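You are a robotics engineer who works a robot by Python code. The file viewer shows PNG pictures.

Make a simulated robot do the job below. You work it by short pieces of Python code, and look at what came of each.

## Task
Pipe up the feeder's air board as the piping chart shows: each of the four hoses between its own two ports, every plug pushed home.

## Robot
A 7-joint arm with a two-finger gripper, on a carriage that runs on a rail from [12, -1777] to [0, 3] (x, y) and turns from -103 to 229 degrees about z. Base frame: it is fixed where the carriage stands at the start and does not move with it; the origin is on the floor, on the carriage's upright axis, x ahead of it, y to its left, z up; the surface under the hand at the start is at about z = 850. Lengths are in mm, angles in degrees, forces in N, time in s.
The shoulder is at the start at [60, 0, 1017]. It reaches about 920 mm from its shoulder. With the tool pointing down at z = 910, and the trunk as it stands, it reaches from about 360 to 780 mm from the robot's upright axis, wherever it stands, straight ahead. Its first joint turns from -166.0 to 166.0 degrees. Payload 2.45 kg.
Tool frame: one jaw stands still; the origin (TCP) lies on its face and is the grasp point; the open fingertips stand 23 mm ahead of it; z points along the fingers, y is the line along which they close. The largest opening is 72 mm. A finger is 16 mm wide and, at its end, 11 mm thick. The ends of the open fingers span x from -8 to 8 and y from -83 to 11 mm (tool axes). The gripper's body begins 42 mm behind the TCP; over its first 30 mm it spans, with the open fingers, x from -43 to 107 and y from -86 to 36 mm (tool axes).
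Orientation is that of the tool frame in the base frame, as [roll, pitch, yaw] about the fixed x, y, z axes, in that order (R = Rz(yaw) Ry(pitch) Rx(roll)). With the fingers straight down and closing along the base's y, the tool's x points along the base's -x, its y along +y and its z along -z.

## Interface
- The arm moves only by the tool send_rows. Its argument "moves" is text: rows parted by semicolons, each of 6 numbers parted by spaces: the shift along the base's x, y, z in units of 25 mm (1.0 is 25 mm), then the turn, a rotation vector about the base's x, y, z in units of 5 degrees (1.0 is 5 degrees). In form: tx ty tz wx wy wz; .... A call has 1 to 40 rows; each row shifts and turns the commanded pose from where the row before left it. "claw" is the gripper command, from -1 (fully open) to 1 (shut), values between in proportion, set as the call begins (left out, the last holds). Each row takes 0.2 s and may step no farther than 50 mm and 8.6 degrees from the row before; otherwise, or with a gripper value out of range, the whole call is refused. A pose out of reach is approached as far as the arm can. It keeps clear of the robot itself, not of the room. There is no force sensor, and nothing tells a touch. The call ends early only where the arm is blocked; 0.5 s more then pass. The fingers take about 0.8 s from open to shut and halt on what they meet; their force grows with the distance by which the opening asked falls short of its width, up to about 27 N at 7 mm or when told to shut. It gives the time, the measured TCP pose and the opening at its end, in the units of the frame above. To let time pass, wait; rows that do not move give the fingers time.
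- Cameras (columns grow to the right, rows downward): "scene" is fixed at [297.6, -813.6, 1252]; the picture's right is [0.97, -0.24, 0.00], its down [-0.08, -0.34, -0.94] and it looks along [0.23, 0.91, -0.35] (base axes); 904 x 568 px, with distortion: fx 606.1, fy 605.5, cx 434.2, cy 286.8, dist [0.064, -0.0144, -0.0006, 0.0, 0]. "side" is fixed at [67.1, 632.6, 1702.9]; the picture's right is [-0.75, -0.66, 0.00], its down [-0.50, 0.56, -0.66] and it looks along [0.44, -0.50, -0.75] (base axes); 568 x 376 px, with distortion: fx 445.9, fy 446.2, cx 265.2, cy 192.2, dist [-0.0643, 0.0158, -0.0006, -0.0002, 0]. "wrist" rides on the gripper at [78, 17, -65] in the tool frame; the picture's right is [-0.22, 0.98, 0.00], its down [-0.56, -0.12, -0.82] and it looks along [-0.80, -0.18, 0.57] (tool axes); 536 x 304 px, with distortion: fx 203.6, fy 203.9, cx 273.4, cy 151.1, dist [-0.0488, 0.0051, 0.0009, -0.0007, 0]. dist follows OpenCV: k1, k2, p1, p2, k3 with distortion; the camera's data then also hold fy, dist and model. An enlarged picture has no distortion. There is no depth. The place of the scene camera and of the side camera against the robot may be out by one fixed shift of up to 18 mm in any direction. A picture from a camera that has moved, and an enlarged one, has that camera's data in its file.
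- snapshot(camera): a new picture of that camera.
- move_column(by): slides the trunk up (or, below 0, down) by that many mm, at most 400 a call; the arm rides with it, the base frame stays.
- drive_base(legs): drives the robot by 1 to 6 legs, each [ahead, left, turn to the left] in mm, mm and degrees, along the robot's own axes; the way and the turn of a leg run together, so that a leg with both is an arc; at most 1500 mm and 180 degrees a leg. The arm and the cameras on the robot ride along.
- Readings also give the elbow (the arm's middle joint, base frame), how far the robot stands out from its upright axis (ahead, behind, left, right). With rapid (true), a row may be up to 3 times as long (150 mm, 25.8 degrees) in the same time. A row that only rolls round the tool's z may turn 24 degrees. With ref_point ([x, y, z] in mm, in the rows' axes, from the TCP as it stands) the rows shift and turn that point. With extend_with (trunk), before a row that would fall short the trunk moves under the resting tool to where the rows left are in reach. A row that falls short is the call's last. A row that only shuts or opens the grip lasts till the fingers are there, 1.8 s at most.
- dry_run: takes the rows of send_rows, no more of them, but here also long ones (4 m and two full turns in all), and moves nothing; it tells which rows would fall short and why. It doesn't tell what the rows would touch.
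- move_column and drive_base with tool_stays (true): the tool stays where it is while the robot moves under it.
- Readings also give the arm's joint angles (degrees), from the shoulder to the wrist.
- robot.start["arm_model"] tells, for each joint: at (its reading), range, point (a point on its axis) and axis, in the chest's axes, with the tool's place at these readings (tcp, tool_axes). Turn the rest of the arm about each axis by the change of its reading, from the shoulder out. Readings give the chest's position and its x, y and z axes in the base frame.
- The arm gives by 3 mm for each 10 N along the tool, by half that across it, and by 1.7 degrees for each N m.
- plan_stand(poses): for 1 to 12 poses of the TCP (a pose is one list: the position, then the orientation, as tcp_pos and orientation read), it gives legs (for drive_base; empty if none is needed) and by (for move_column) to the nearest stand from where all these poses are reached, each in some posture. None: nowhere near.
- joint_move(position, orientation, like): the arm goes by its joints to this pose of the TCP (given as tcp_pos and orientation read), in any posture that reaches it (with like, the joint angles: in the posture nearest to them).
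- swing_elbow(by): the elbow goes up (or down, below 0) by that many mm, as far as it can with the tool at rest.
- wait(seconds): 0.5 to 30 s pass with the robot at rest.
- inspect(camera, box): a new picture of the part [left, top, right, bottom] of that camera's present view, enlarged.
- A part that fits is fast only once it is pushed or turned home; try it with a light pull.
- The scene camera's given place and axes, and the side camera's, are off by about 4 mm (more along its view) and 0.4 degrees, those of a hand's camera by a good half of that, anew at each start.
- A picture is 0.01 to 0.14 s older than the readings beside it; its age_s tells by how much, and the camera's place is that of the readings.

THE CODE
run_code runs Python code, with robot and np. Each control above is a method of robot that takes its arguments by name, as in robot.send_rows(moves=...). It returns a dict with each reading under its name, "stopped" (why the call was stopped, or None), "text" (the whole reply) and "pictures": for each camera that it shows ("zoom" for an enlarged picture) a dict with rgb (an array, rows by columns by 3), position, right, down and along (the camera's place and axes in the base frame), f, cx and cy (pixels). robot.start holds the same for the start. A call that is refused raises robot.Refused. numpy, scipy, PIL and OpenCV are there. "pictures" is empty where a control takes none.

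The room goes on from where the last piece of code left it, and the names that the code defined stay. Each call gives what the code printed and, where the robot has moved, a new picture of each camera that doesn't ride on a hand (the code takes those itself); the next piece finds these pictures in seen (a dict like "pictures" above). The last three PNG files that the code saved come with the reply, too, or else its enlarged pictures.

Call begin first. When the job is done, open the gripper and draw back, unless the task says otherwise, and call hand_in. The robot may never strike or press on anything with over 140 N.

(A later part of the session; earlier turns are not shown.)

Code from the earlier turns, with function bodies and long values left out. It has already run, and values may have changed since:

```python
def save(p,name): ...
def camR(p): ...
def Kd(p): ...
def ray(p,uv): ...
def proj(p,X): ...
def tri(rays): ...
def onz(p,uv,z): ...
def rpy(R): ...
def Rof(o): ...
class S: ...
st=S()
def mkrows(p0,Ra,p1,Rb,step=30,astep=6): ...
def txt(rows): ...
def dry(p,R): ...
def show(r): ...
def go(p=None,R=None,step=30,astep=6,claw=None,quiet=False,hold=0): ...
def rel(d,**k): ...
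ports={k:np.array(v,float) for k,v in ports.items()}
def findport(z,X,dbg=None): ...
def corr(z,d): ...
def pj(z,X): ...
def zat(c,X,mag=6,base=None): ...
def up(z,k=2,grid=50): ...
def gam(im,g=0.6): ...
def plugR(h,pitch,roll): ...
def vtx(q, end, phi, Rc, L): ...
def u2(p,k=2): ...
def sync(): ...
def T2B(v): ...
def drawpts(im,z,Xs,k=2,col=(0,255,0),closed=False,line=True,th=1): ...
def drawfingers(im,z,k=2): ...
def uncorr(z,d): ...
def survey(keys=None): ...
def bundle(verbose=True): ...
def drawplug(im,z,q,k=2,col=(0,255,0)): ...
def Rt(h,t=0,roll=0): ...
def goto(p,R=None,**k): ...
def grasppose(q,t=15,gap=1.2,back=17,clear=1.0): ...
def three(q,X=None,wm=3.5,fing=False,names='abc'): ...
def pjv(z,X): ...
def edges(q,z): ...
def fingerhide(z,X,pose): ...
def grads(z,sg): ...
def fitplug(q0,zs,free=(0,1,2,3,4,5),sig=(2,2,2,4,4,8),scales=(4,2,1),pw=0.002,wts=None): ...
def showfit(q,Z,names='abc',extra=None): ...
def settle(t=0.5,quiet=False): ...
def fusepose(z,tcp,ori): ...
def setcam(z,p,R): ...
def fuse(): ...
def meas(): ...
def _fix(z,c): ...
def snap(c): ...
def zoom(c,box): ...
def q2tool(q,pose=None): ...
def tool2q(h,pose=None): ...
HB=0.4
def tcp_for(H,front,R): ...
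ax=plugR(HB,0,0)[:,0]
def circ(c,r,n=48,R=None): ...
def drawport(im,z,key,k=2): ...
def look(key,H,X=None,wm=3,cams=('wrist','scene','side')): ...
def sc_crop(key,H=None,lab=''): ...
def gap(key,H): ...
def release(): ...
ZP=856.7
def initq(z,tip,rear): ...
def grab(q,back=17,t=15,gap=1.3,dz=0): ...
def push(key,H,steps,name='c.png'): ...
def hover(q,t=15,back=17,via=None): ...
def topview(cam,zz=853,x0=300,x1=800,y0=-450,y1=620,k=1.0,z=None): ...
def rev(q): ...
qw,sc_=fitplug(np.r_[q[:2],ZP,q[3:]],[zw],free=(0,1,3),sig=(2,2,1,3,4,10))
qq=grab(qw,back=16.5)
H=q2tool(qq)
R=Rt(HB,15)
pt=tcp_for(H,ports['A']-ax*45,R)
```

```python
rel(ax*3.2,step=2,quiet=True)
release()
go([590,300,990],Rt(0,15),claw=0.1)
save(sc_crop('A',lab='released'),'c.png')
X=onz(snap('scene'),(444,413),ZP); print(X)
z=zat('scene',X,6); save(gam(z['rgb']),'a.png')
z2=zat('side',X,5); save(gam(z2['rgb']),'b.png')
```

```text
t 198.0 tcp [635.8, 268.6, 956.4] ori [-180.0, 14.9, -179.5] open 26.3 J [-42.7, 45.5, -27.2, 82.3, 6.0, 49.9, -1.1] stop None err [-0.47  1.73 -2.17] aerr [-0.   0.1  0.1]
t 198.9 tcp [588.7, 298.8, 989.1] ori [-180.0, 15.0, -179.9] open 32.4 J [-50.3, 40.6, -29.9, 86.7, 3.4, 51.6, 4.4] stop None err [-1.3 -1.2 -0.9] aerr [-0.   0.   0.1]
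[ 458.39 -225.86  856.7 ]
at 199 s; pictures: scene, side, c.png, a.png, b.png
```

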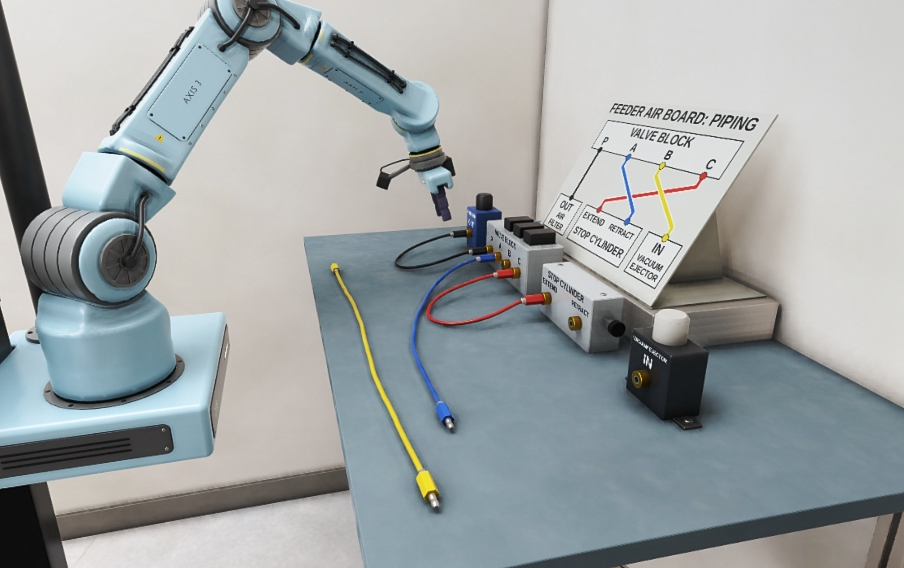

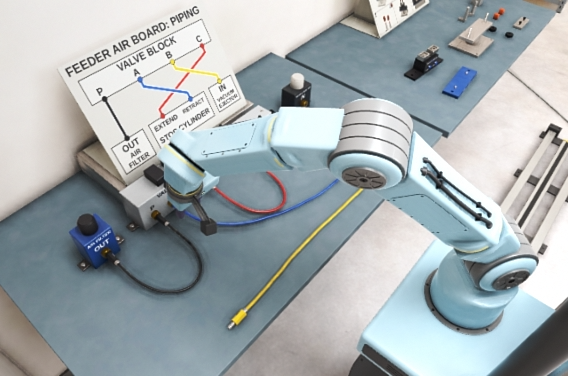

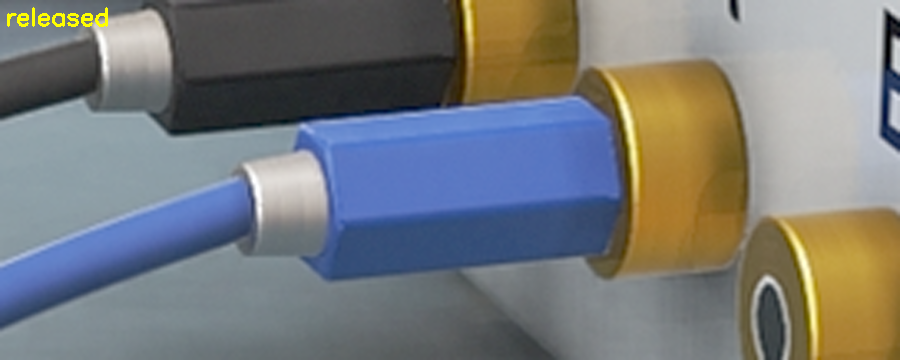

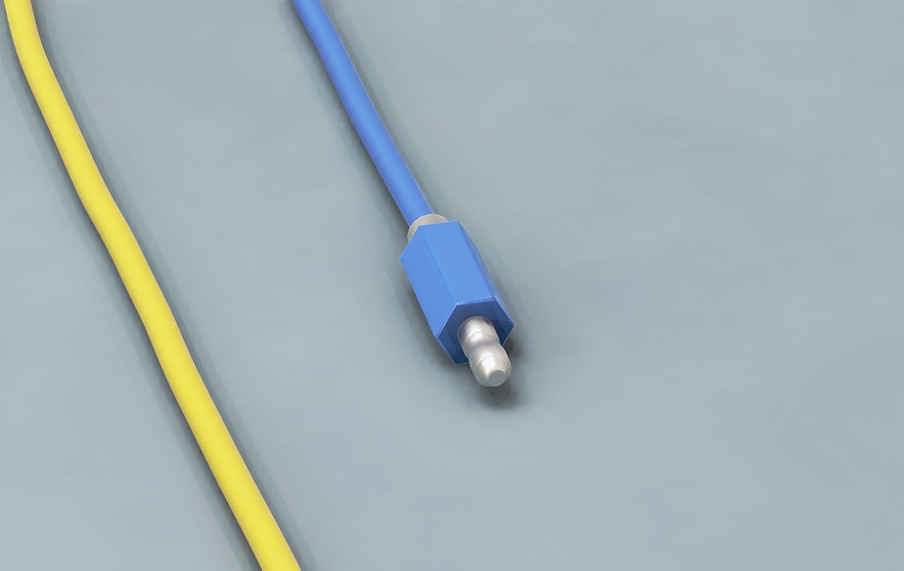

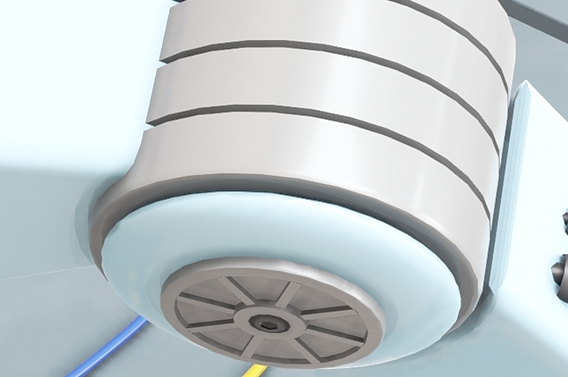

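```python
st.p=st.p+np.array([-0.5,0.2,-0.7])
q0=initq(z,(496,378),(428,229)); print(q0)
q,sc_=fitplug(q0,[z],free=(0,1,3,5),sig=(3,3,1,4,4,15)); print(q,sc_)
q[0]+=2.5; q[1]+=2
zw=hover(q,via=([540,20,1000],Rt(-45,15)))
best=max([fitplug(np.r_[q[0]+dx,q[1]+dy,ZP,q[3:]],[zw],free=(0,1,3),sig=(3,3,1,3,4,10)) for dx in (-1.5,1.5) for dy in (-2,2)],key=lambda r:r[1]); qw=best[0]; print(best)
showfit(qw,{'wrist':zw,'scene':z})
```

```text
len 55.023077937515374
[ 458.53 -242.94  856.7   -90.95    0.      0.  ]
[ 458.52 -243.34  856.7   -90.64    0.     -0.09] 0.25530805061120915
[ 470.55 -219.6   874.79]
t 204.9 tcp [473.1, -218.1, 902.1] ori [179.8, 15.0, 89.5] open 32.4 J [-13.0, 42.9, -49.2, 117.1, 28.6, 34.5, 23.7] stop None err [-2.45  1.56 -0.69] aerr [-0.   -0.19  0.19]
(array([ 460.86, -240.8 ,  856.7 ,  -90.66,    0.  ,   -0.09]), np.float64(0.2572855372435677))
at 205 s; pictures: scene, side, a.png, b.png
```

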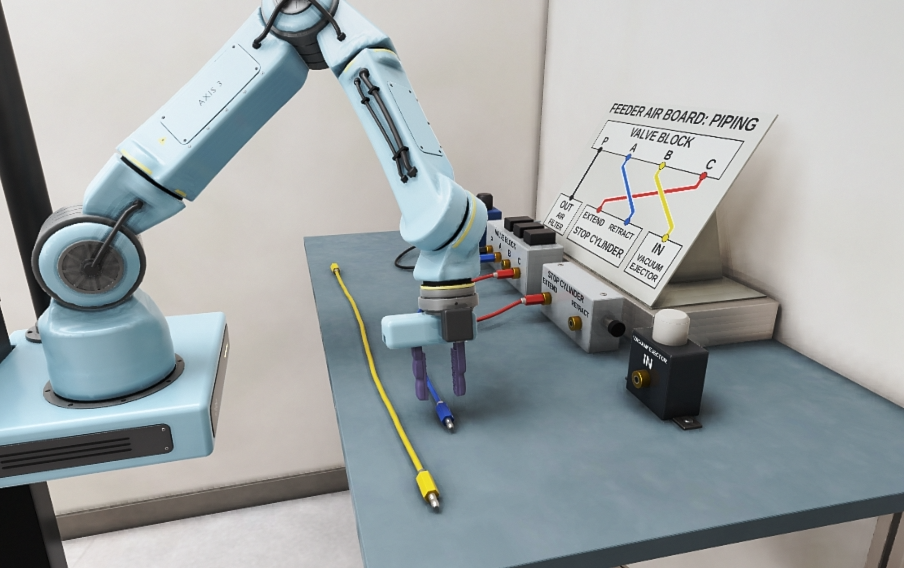

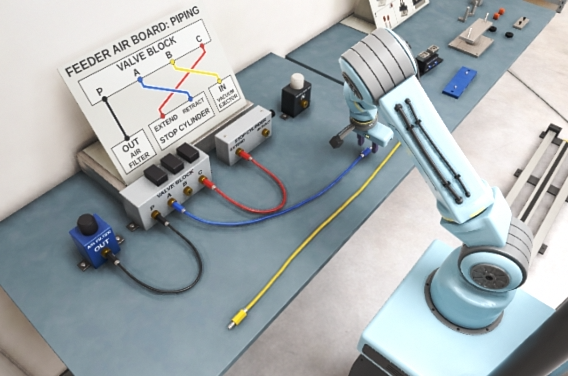

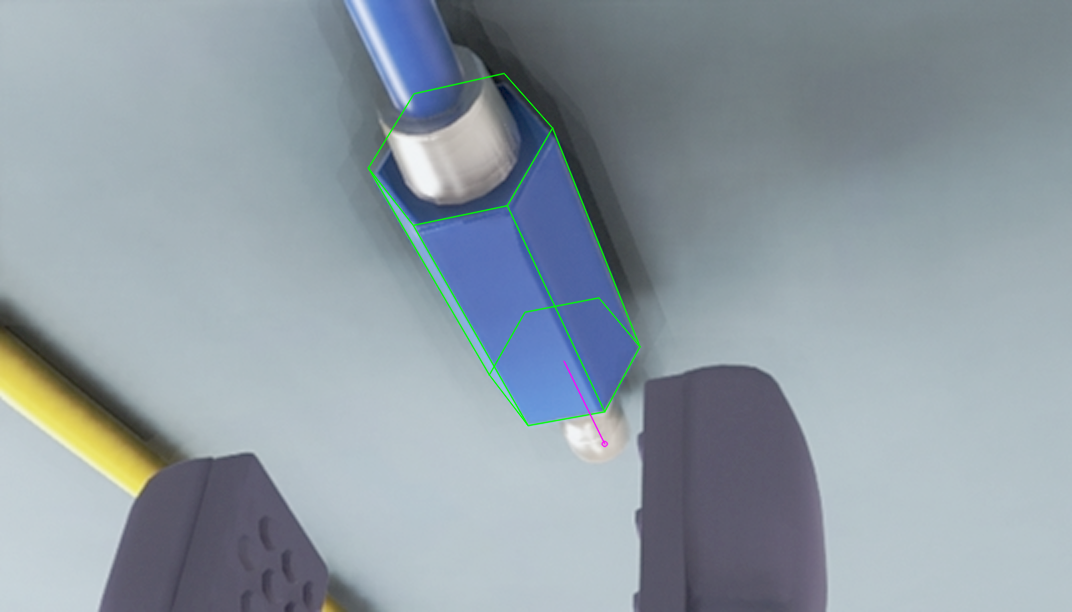

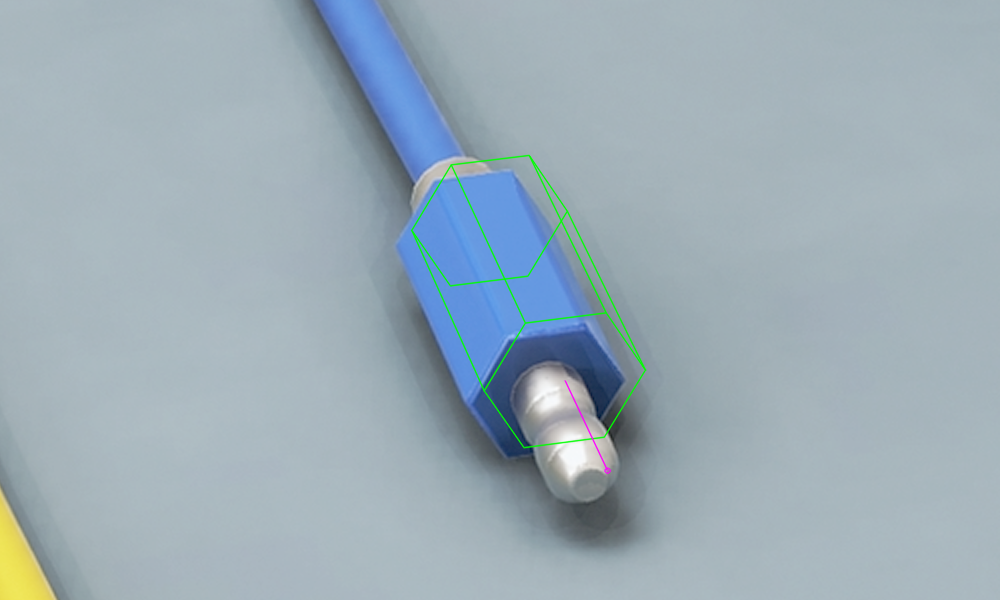

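```python
e=meas()[0]-st.p; print(e); st.p=st.p+e*0.6
qq=grab(qw,back=16.5); H=q2tool(qq); print(H[0])
assert 13<st.last['opening']<16
rel([2,8,36],step=12,quiet=True)
go([545,-150,912],Rt(-45,15),step=14,astep=5,quiet=True)
R=Rt(HB,15); pt=tcp_for(H,ports['RET']-ax*45,R)
go(pt,R,step=14,astep=5,quiet=True)
go(pt+ax*23,R,step=8,hold=2)
Z=look('RET',H,cams=('wrist','scene'))
```

```text
[-1.9   0.91 -0.27]
t 207.5 tcp [470.6, -220.0, 875.0] ori [179.8, 15.0, 89.5] open 32.4 J [-10.2, 44.9, -45.2, 118.1, 32.8, 29.9, 22.7] stop None err [ 0.11 -0.41  0.31] aerr [-0.   -0.19  0.21]
t 209.7 tcp [470.6, -219.9, 875.0] ori [179.8, 15.0, 89.5] open 14.4 J [-10.2, 44.9, -45.2, 118.1, 32.9, 29.9, 22.7] stop None err [ 0.11 -0.31  0.31] aerr [-0.   -0.19  0.21]
[-15.79  -7.6   23.13]
t 217.0 tcp [648.5, -73.4, 905.3] ori [179.8, 14.7, -179.5] open 14.4 J [0.7, 42.4, -10.6, 95.6, 10.9, 33.7, -32.8] stop None err [ 1.03 -0.85  0.69] aerr [0.19 0.3  0.15]
front face rel. port [-21.41  -0.48  -0.14] angles [ 0.22 -0.25 -0.11]
at 217 s; pictures: scene, side, a.png, b.png
```

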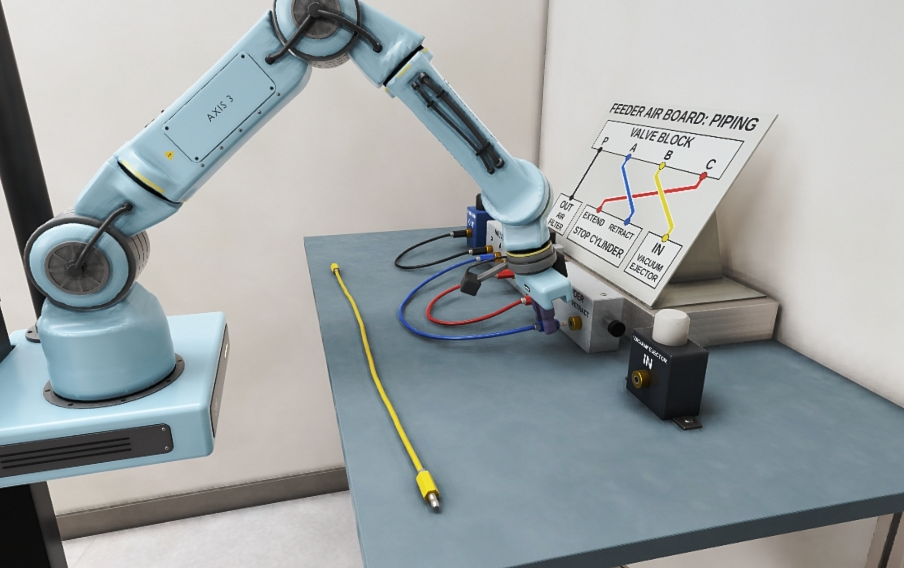

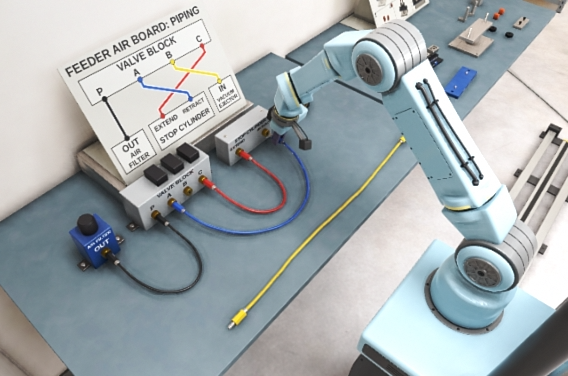

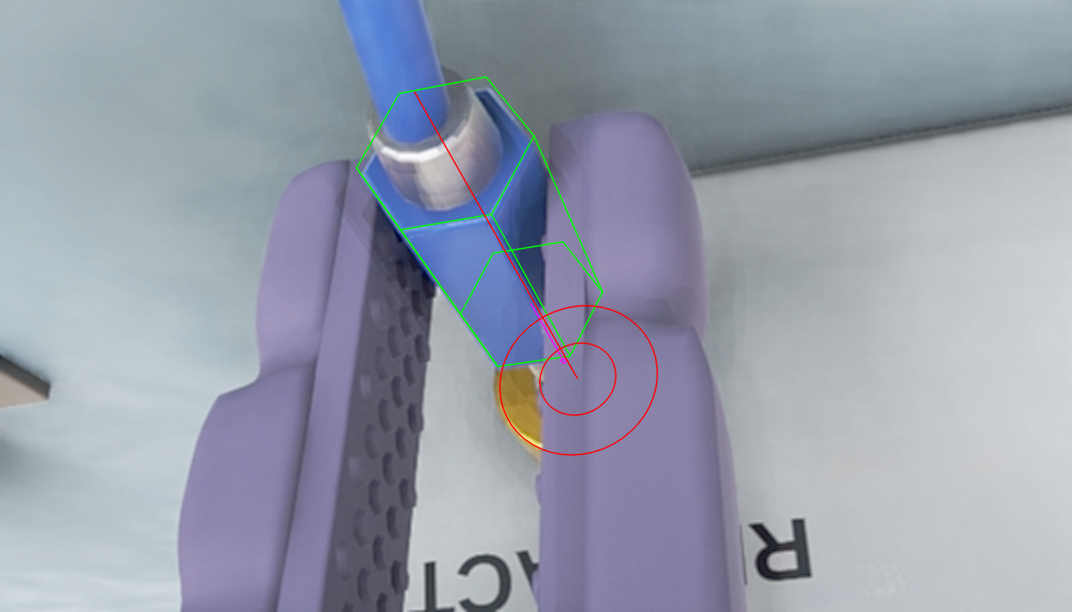

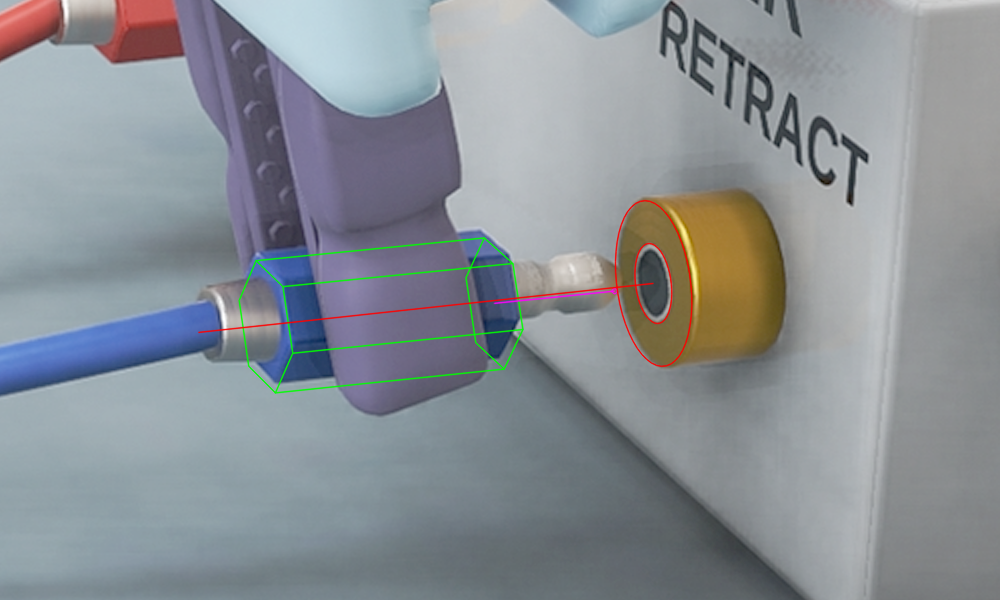

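```python
rel(ax*2.5+[0,0,-1.0],quiet=True)
push('RET',H,(11,9,4))
```

```text
t 219.2 tcp [659.3, -72.1, 904.0] ori [179.7, 14.7, -179.7] open 14.4 J [0.4, 43.9, -11.0, 92.6, 10.1, 35.8, -32.4] stop None err [-1.67  0.35  0.39] aerr [ 0.29  0.3  -0.02]
  gap [-9.77  0.31 -0.93]
t 220.7 tcp [665.7, -72.9, 903.1] ori [179.7, 14.2, -179.8] open 14.4 J [0.3, 44.7, -11.3, 90.8, 9.4, 37.5, -32.3] stop None err [-4.27 -0.51 -0.51] aerr [ 0.29  0.8  -0.12]
  gap [-4.01 -0.44 -1.39]
t 221.6 tcp [670.3, -74.2, 904.5] ori [179.7, 14.2, -179.8] open 14.4 J [0.2, 45.2, -11.4, 89.8, 9.2, 38.1, -32.2] stop None err [-3.67 -1.84  0.89] aerr [ 0.29  0.8  -0.12]
  gap [ 0.95 -1.35 -0.55]
at 222 s; pictures: scene, side, c.png
```

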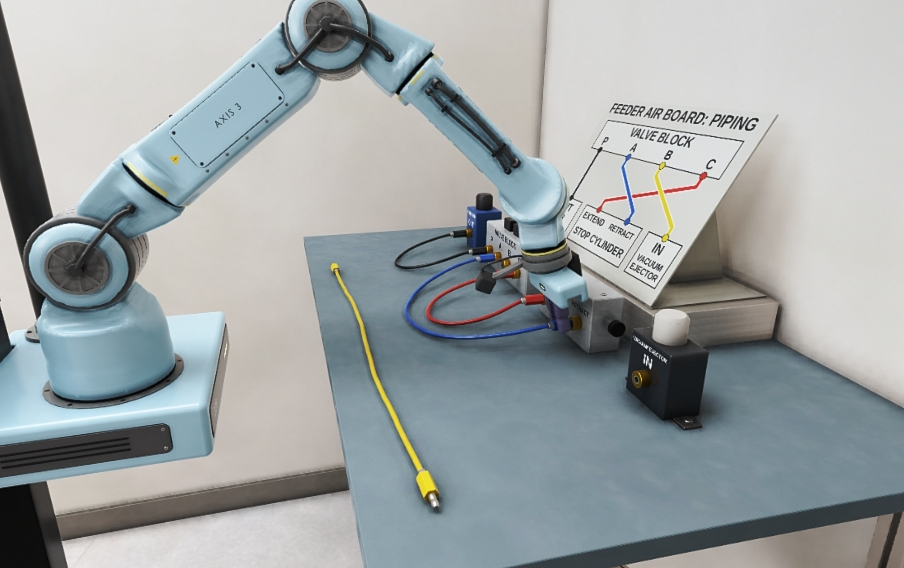

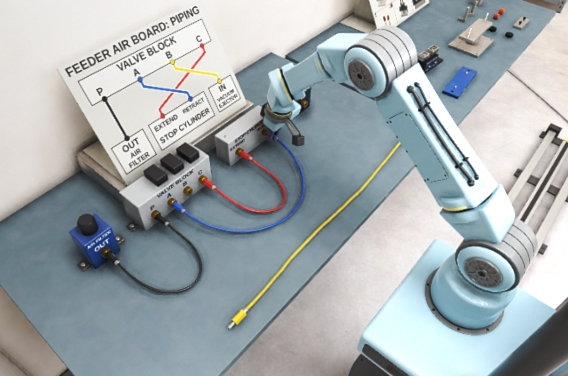

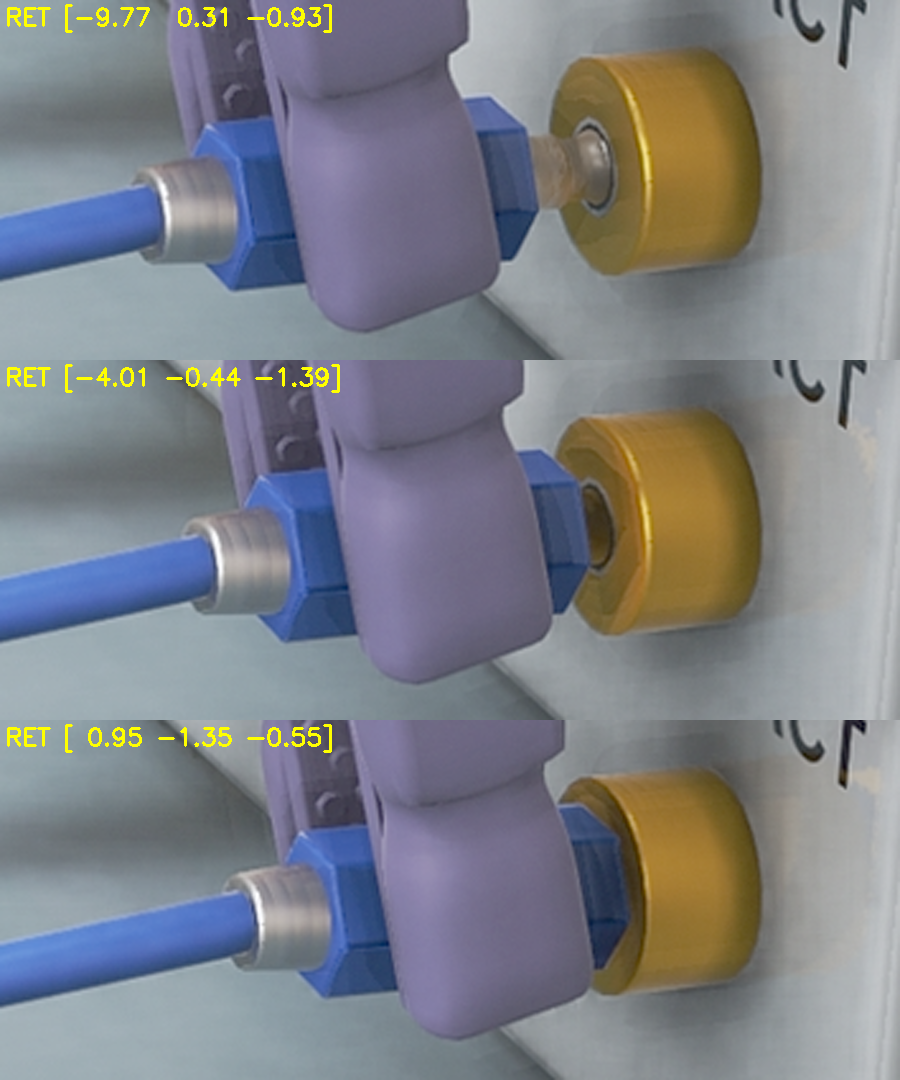

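```python
push('RET',H,(1.5,1.2,-9.5))
```

```text
t 222.3 tcp [670.3, -74.2, 904.5] ori [179.7, 14.2, -179.8] open 14.4 J [0.2, 45.2, -11.4, 89.7, 9.1, 38.3, -32.2] stop None err [-5.17 -1.85  0.89] aerr [ 0.29  0.8  -0.12]
  gap [ 0.94 -1.33 -0.53]
t 223.0 tcp [670.5, -74.3, 904.5] ori [179.7, 13.9, -179.9] open 14.4 J [0.1, 45.4, -11.6, 89.3, 8.9, 38.8, -32.1] stop None err [-6.17 -1.96  0.89] aerr [ 0.29  1.1  -0.23]
  gap [ 0.56 -1.34 -0.59]
t 224.5 tcp [670.1, -74.4, 904.0] ori [179.9, 15.0, -179.6] open 14.4 J [0.4, 44.8, -11.0, 90.7, 9.8, 36.5, -32.3] stop None err [ 2.93 -1.99  0.39] aerr [0.1  0.   0.03]
  gap [-0.   -1.   -0.37]
at 225 s; pictures: scene, side, c.png
```

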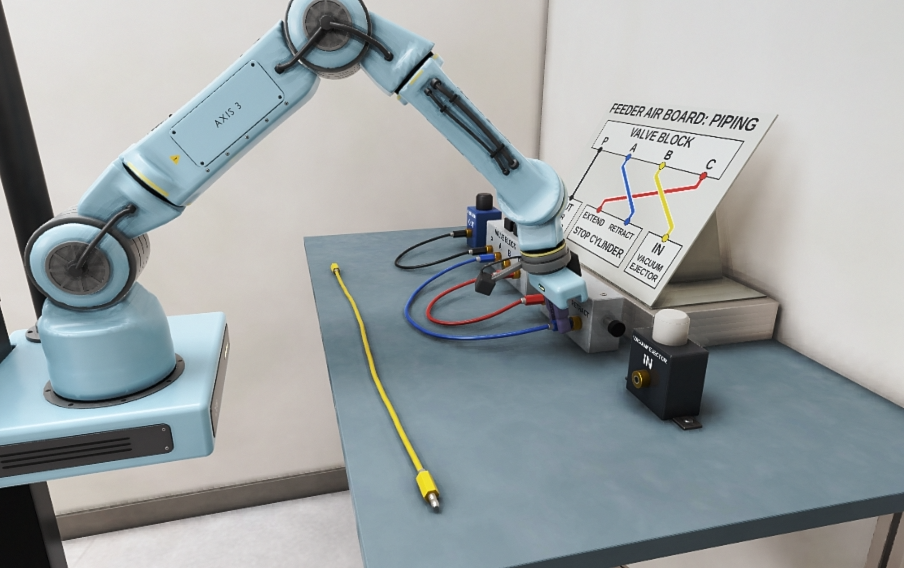

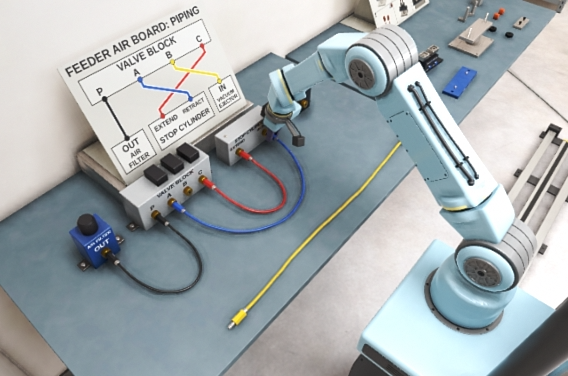

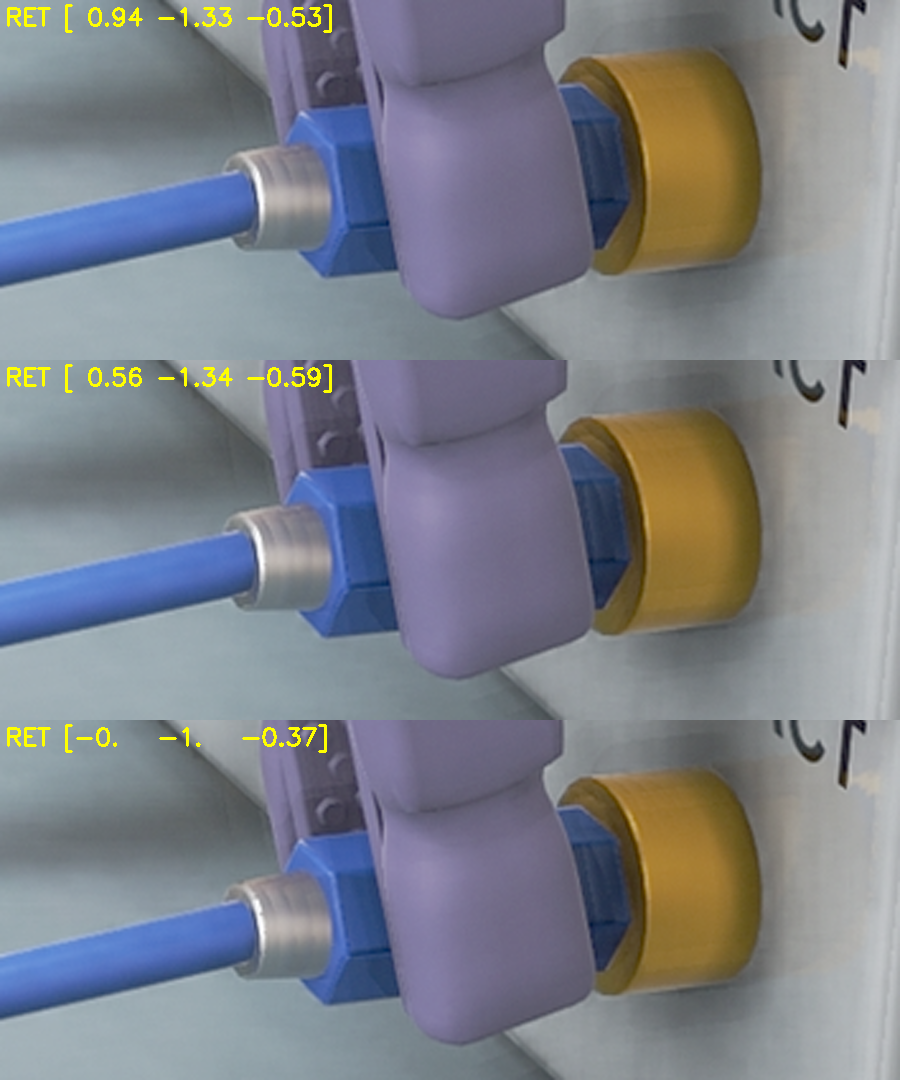

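```python
rel(ax*2.7,step=2,quiet=True)
release()
go([560,-20,1000],Rt(20,15),claw=0.1)
save(sc_crop('RET',lab='released'),'c.png')
X=np.array([384,354,ZP]); z2=zat('side',X,5)
q0=np.array([384,368,ZP,91,0,0])
best=max([fitplug(q0+[0,dy,0,0,0,0],[z2],free=(0,1,3),sig=(4,4,1,4,4,15)) for dy in (-4,0,4)],key=lambda r:r[1]); q=best[0]; print(best)
zw=hover(q,via=([470,200,1000],Rt(60,15)))
best=max([fitplug(np.r_[q[0]+dx,q[1]+dy,ZP,q[3:]],[zw],free=(0,1,3),sig=(3,3,1,3,4,10)) for dx in (-1,1) for dy in (-1.5,1.5)],key=lambda r:r[1]); qw=best[0]; print(best)
showfit(qw,{'wrist':zw,'side':z2})
```

```text
t 228.7 tcp [639.5, -68.6, 956.1] ori [179.8, 14.8, -179.7] open 26.5 J [-1.0, 36.7, -12.4, 96.0, 7.2, 39.8, -32.1] stop None err [ 1.13  0.33 -1.66] aerr [ 0.19  0.2  -0.05]
t 230.0 tcp [559.9, -18.7, 999.4] ori [179.9, 14.7, -160.2] open 32.4 J [1.0, 23.7, -4.4, 110.3, 4.7, 38.8, -46.0] stop None err [-0.1  1.3 -0.6] aerr [-0.01  0.31 -0.17]
(array([384.2 , 367.86, 856.7 ,  92.35,   0.  ,   0.  ]), np.float64(0.3544977281718317))
[375.83 345.65 874.79]
t 235.0 tcp [371.2, 345.0, 900.5] ori [179.8, 14.8, -87.5] open 32.4 J [-28.6, 32.8, 19.2, 119.9, -2.6, 21.9, -56.6] stop None err [ 0.37 -0.44 -2.29] aerr [-0.21  0.18  0.2 ]
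(array([384.1 , 366.91, 856.7 ,  92.82,   0.  ,   0.  ]), np.float64(0.2963318782676132))
at 235 s; pictures: scene, side, c.png, a.png, b.png
```

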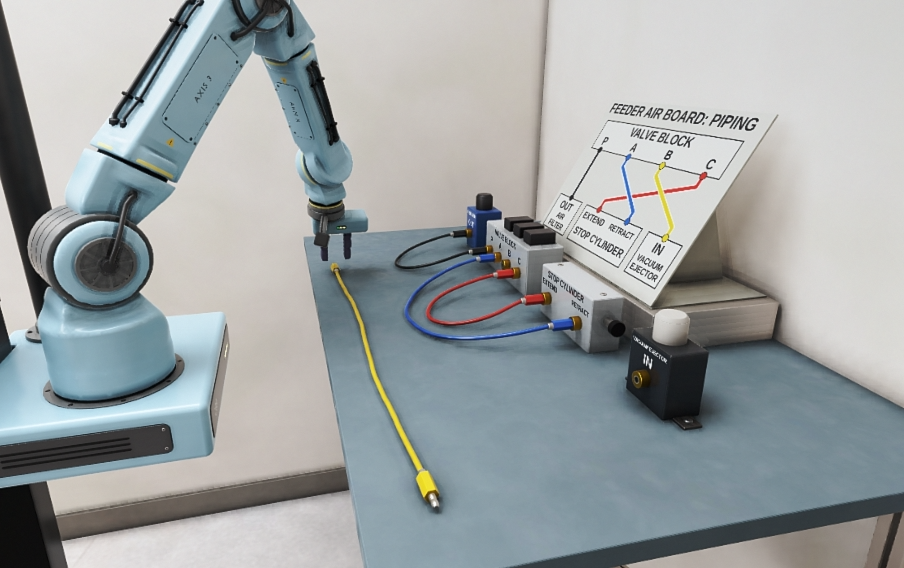

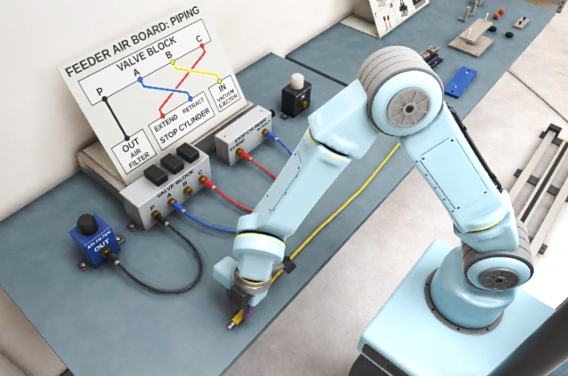

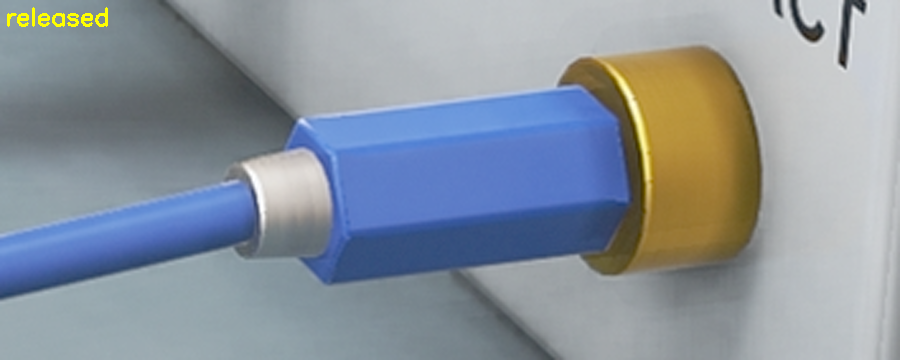

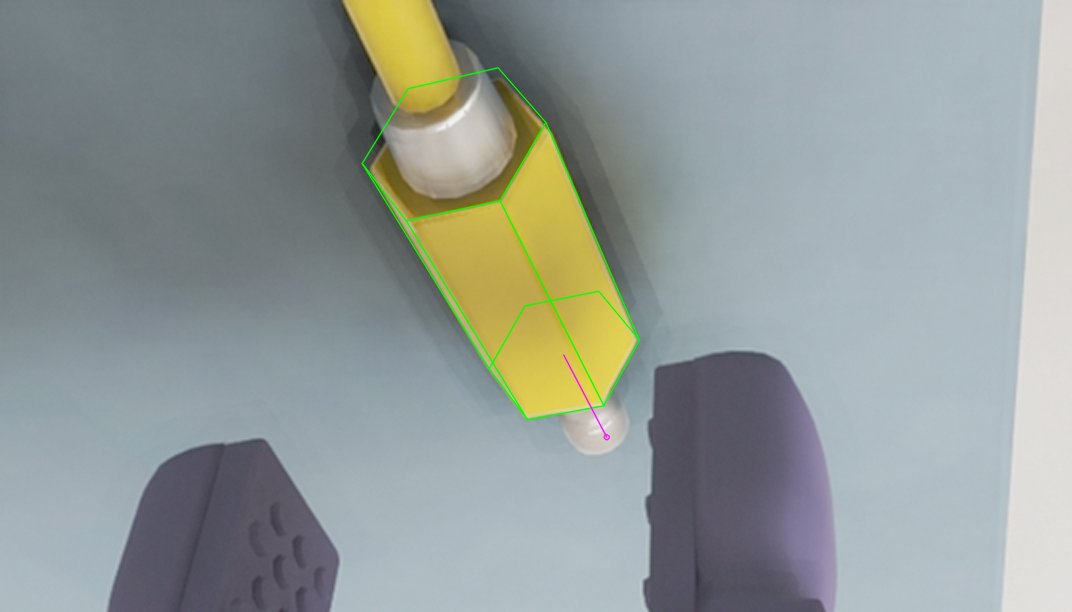

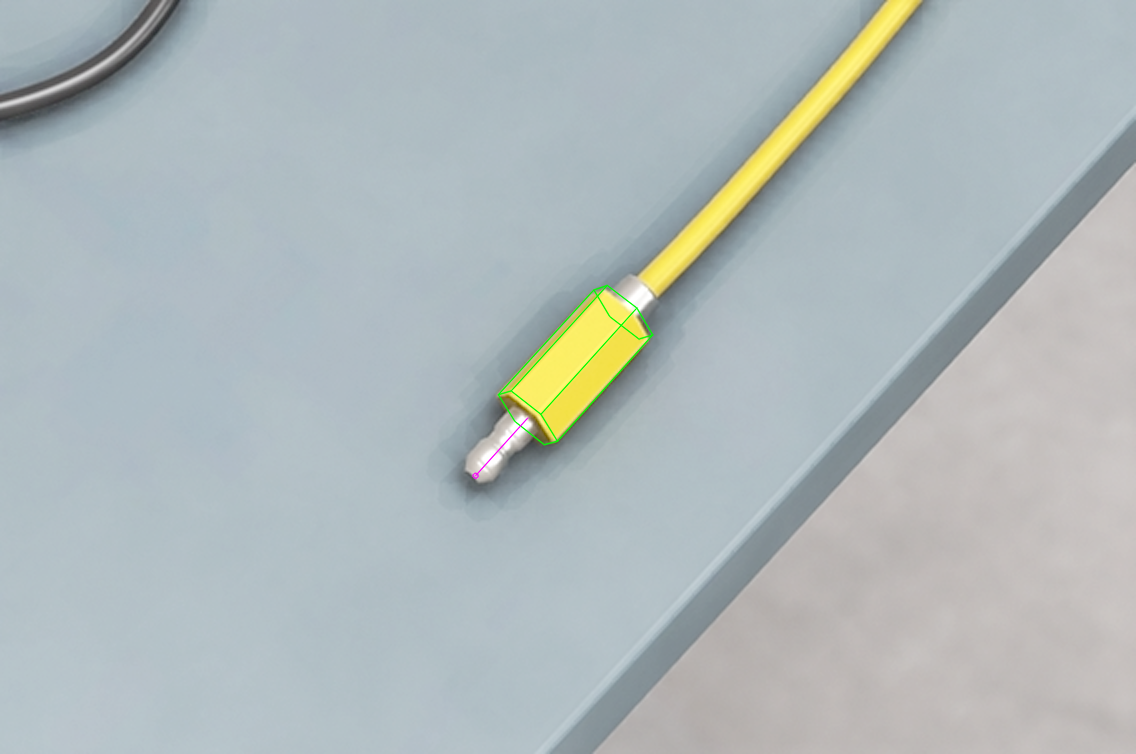

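```python
e=meas()[0]-st.p; print(e); st.p=st.p+e*0.55
qq=grab(qw,back=16.5); H=q2tool(qq); print(H[0])
assert 13<st.last['opening']<16
rel([5,0,60],step=12,quiet=True)
go([465,335,945],Rt(65,15),step=12,astep=5,quiet=True)
go([555,275,950],Rt(30,15),step=12,astep=5)
z=zat('wrist',tool2q(H)[:3],3); im=gam(up(z)); drawplug(im,z,tool2q(H)); save(im,'a.png')
```

```text
[ 0.57 -0.55 -1.4 ]
t 237.2 tcp [375.1, 345.1, 875.1] ori [179.9, 14.9, -87.0] open 32.4 J [-28.7, 36.3, 18.7, 119.9, -2.7, 18.1, -56.2] stop None err [-0.68 -0.06  0.41] aerr [-0.1   0.09  0.21]
t 239.6 tcp [375.1, 345.1, 875.1] ori [179.9, 14.9, -87.0] open 14.4 J [-28.7, 36.3, 18.7, 119.9, -2.7, 18.1, -56.2] stop None err [-0.68 -0.06  0.41] aerr [-0.1   0.09  0.21]
[-16.22  -7.6   23.5 ]
t 245.8 tcp [554.7, 275.4, 950.4] ori [180.0, 15.1, -149.9] open 14.4 J [-35.6, 35.0, -9.4, 100.4, 2.6, 35.1, -19.8] stop None err [-0.3  0.4  0.4] aerr [ 0.05 -0.09  0.1 ]
at 246 s; pictures: scene, side, a.png
```

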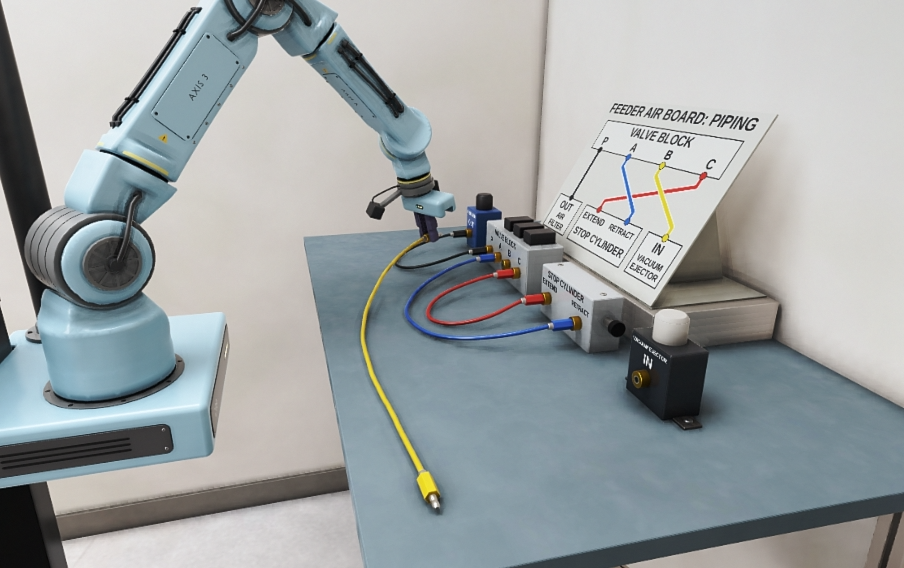

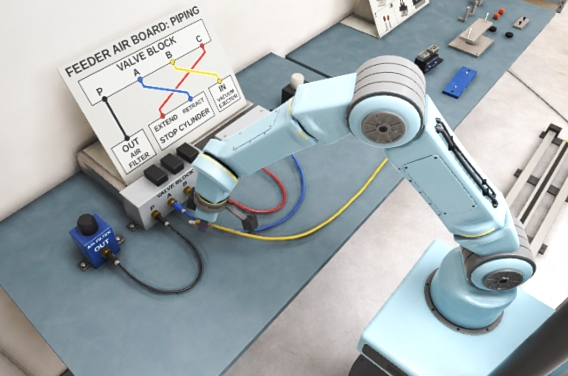

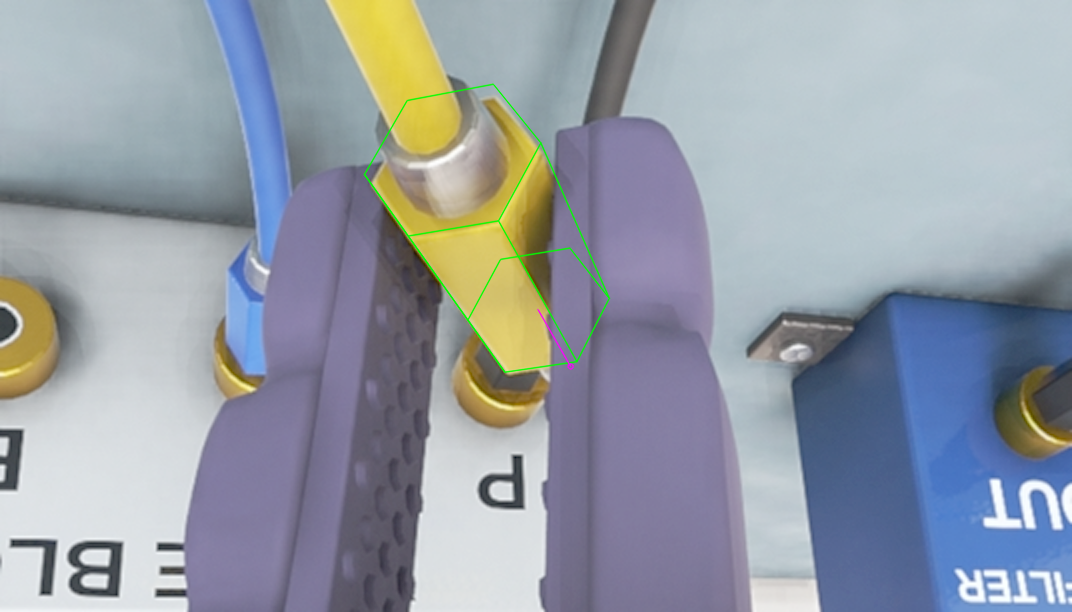

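```python
R=Rt(HB,15); pt=tcp_for(H,ports['B']-ax*38,R)
go(pt+[0,0,35],R,step=12,astep=5,quiet=True)
go(pt,R,step=8,quiet=True)
go(pt+ax*16,R,step=8,hold=2)
Z=look('B',H,cams=('wrist','scene'))
```

```text
t 250.6 tcp [643.9, 213.6, 905.4] ori [179.7, 14.8, -179.7] open 14.4 J [-33.9, 46.9, -19.9, 87.7, 6.3, 39.5, -1.4] stop None err [-0.93 -0.46  0.49] aerr [ 0.29  0.2  -0.02]
front face rel. port [-22.36  -0.12   0.75] angles [ 0.23 -0.11  0.05]
at 251 s; pictures: scene, side, a.png, b.png
```

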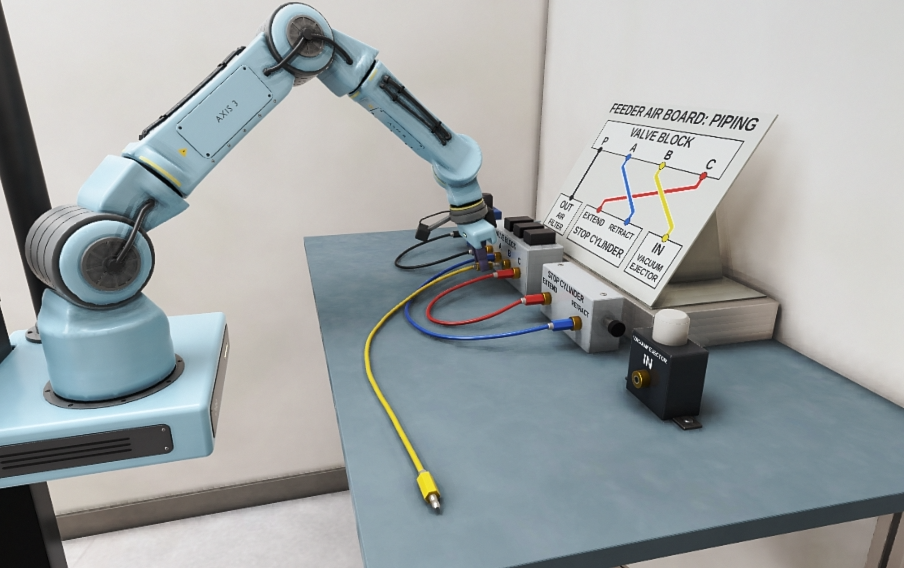

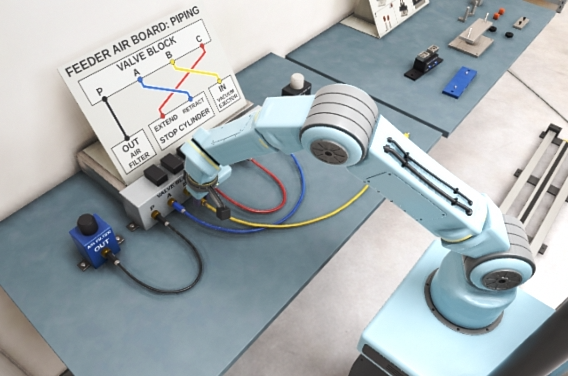

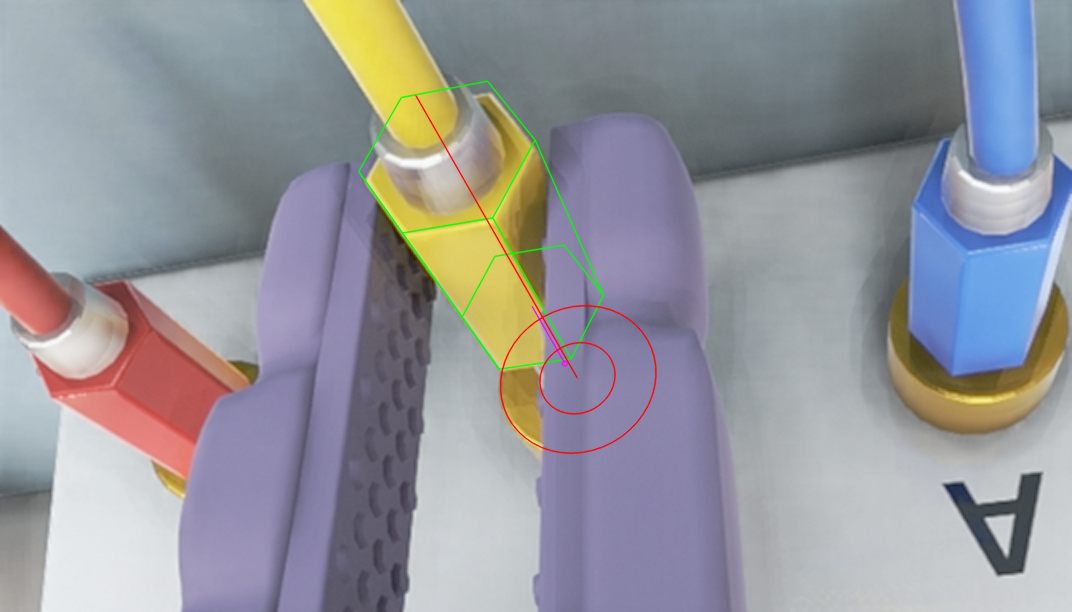

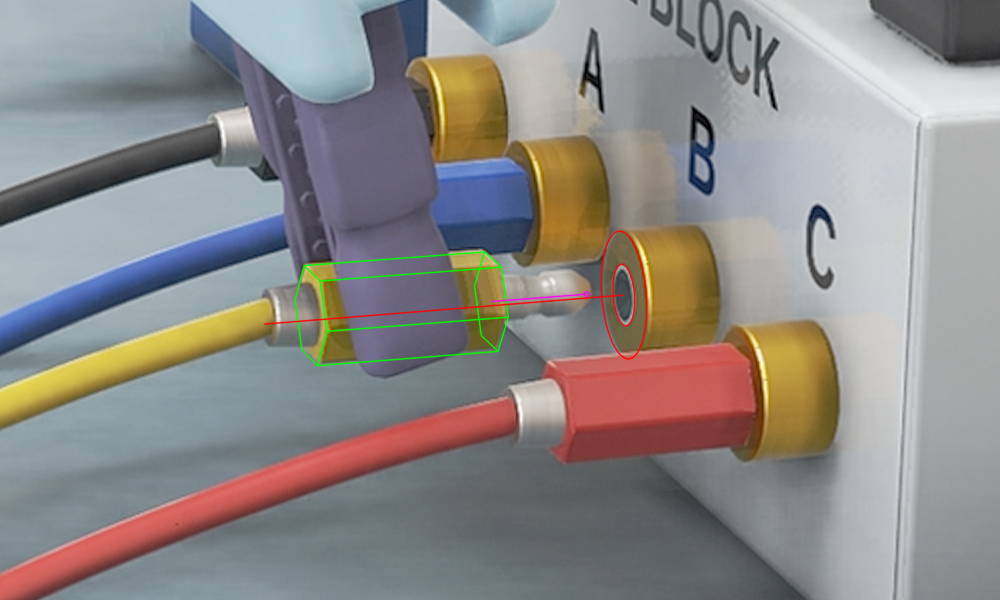

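```python
rel(ax*3+[0,0,-1.0],quiet=True)
push('B',H,(11,9,4))
```

```text
t 252.8 tcp [657.5, 214.2, 904.6] ori [179.9, 14.6, -179.6] open 14.4 J [-33.0, 48.4, -19.8, 84.6, 5.7, 41.6, -1.9] stop None err [-1.32  0.04  0.69] aerr [0.09 0.4  0.03]
  gap [-10.07   0.17  -0.26]
t 254.3 tcp [663.3, 213.6, 905.7] ori [179.9, 14.2, -179.8] open 14.4 J [-32.4, 49.3, -19.7, 82.5, 5.2, 43.5, -2.4] stop None err [-4.52 -0.62  1.79] aerr [ 0.09  0.8  -0.17]
  gap [-3.67 -0.67  0.01]
t 255.2 tcp [667.2, 214.0, 905.0] ori [179.8, 14.3, -179.9] open 14.4 J [-32.1, 49.8, -19.6, 81.5, 5.0, 44.0, -2.6] stop None err [-4.62 -0.25  1.09] aerr [ 0.19  0.7  -0.25]
  gap [ 0.12 -0.26 -0.43]
at 255 s; pictures: scene, side, c.png
```

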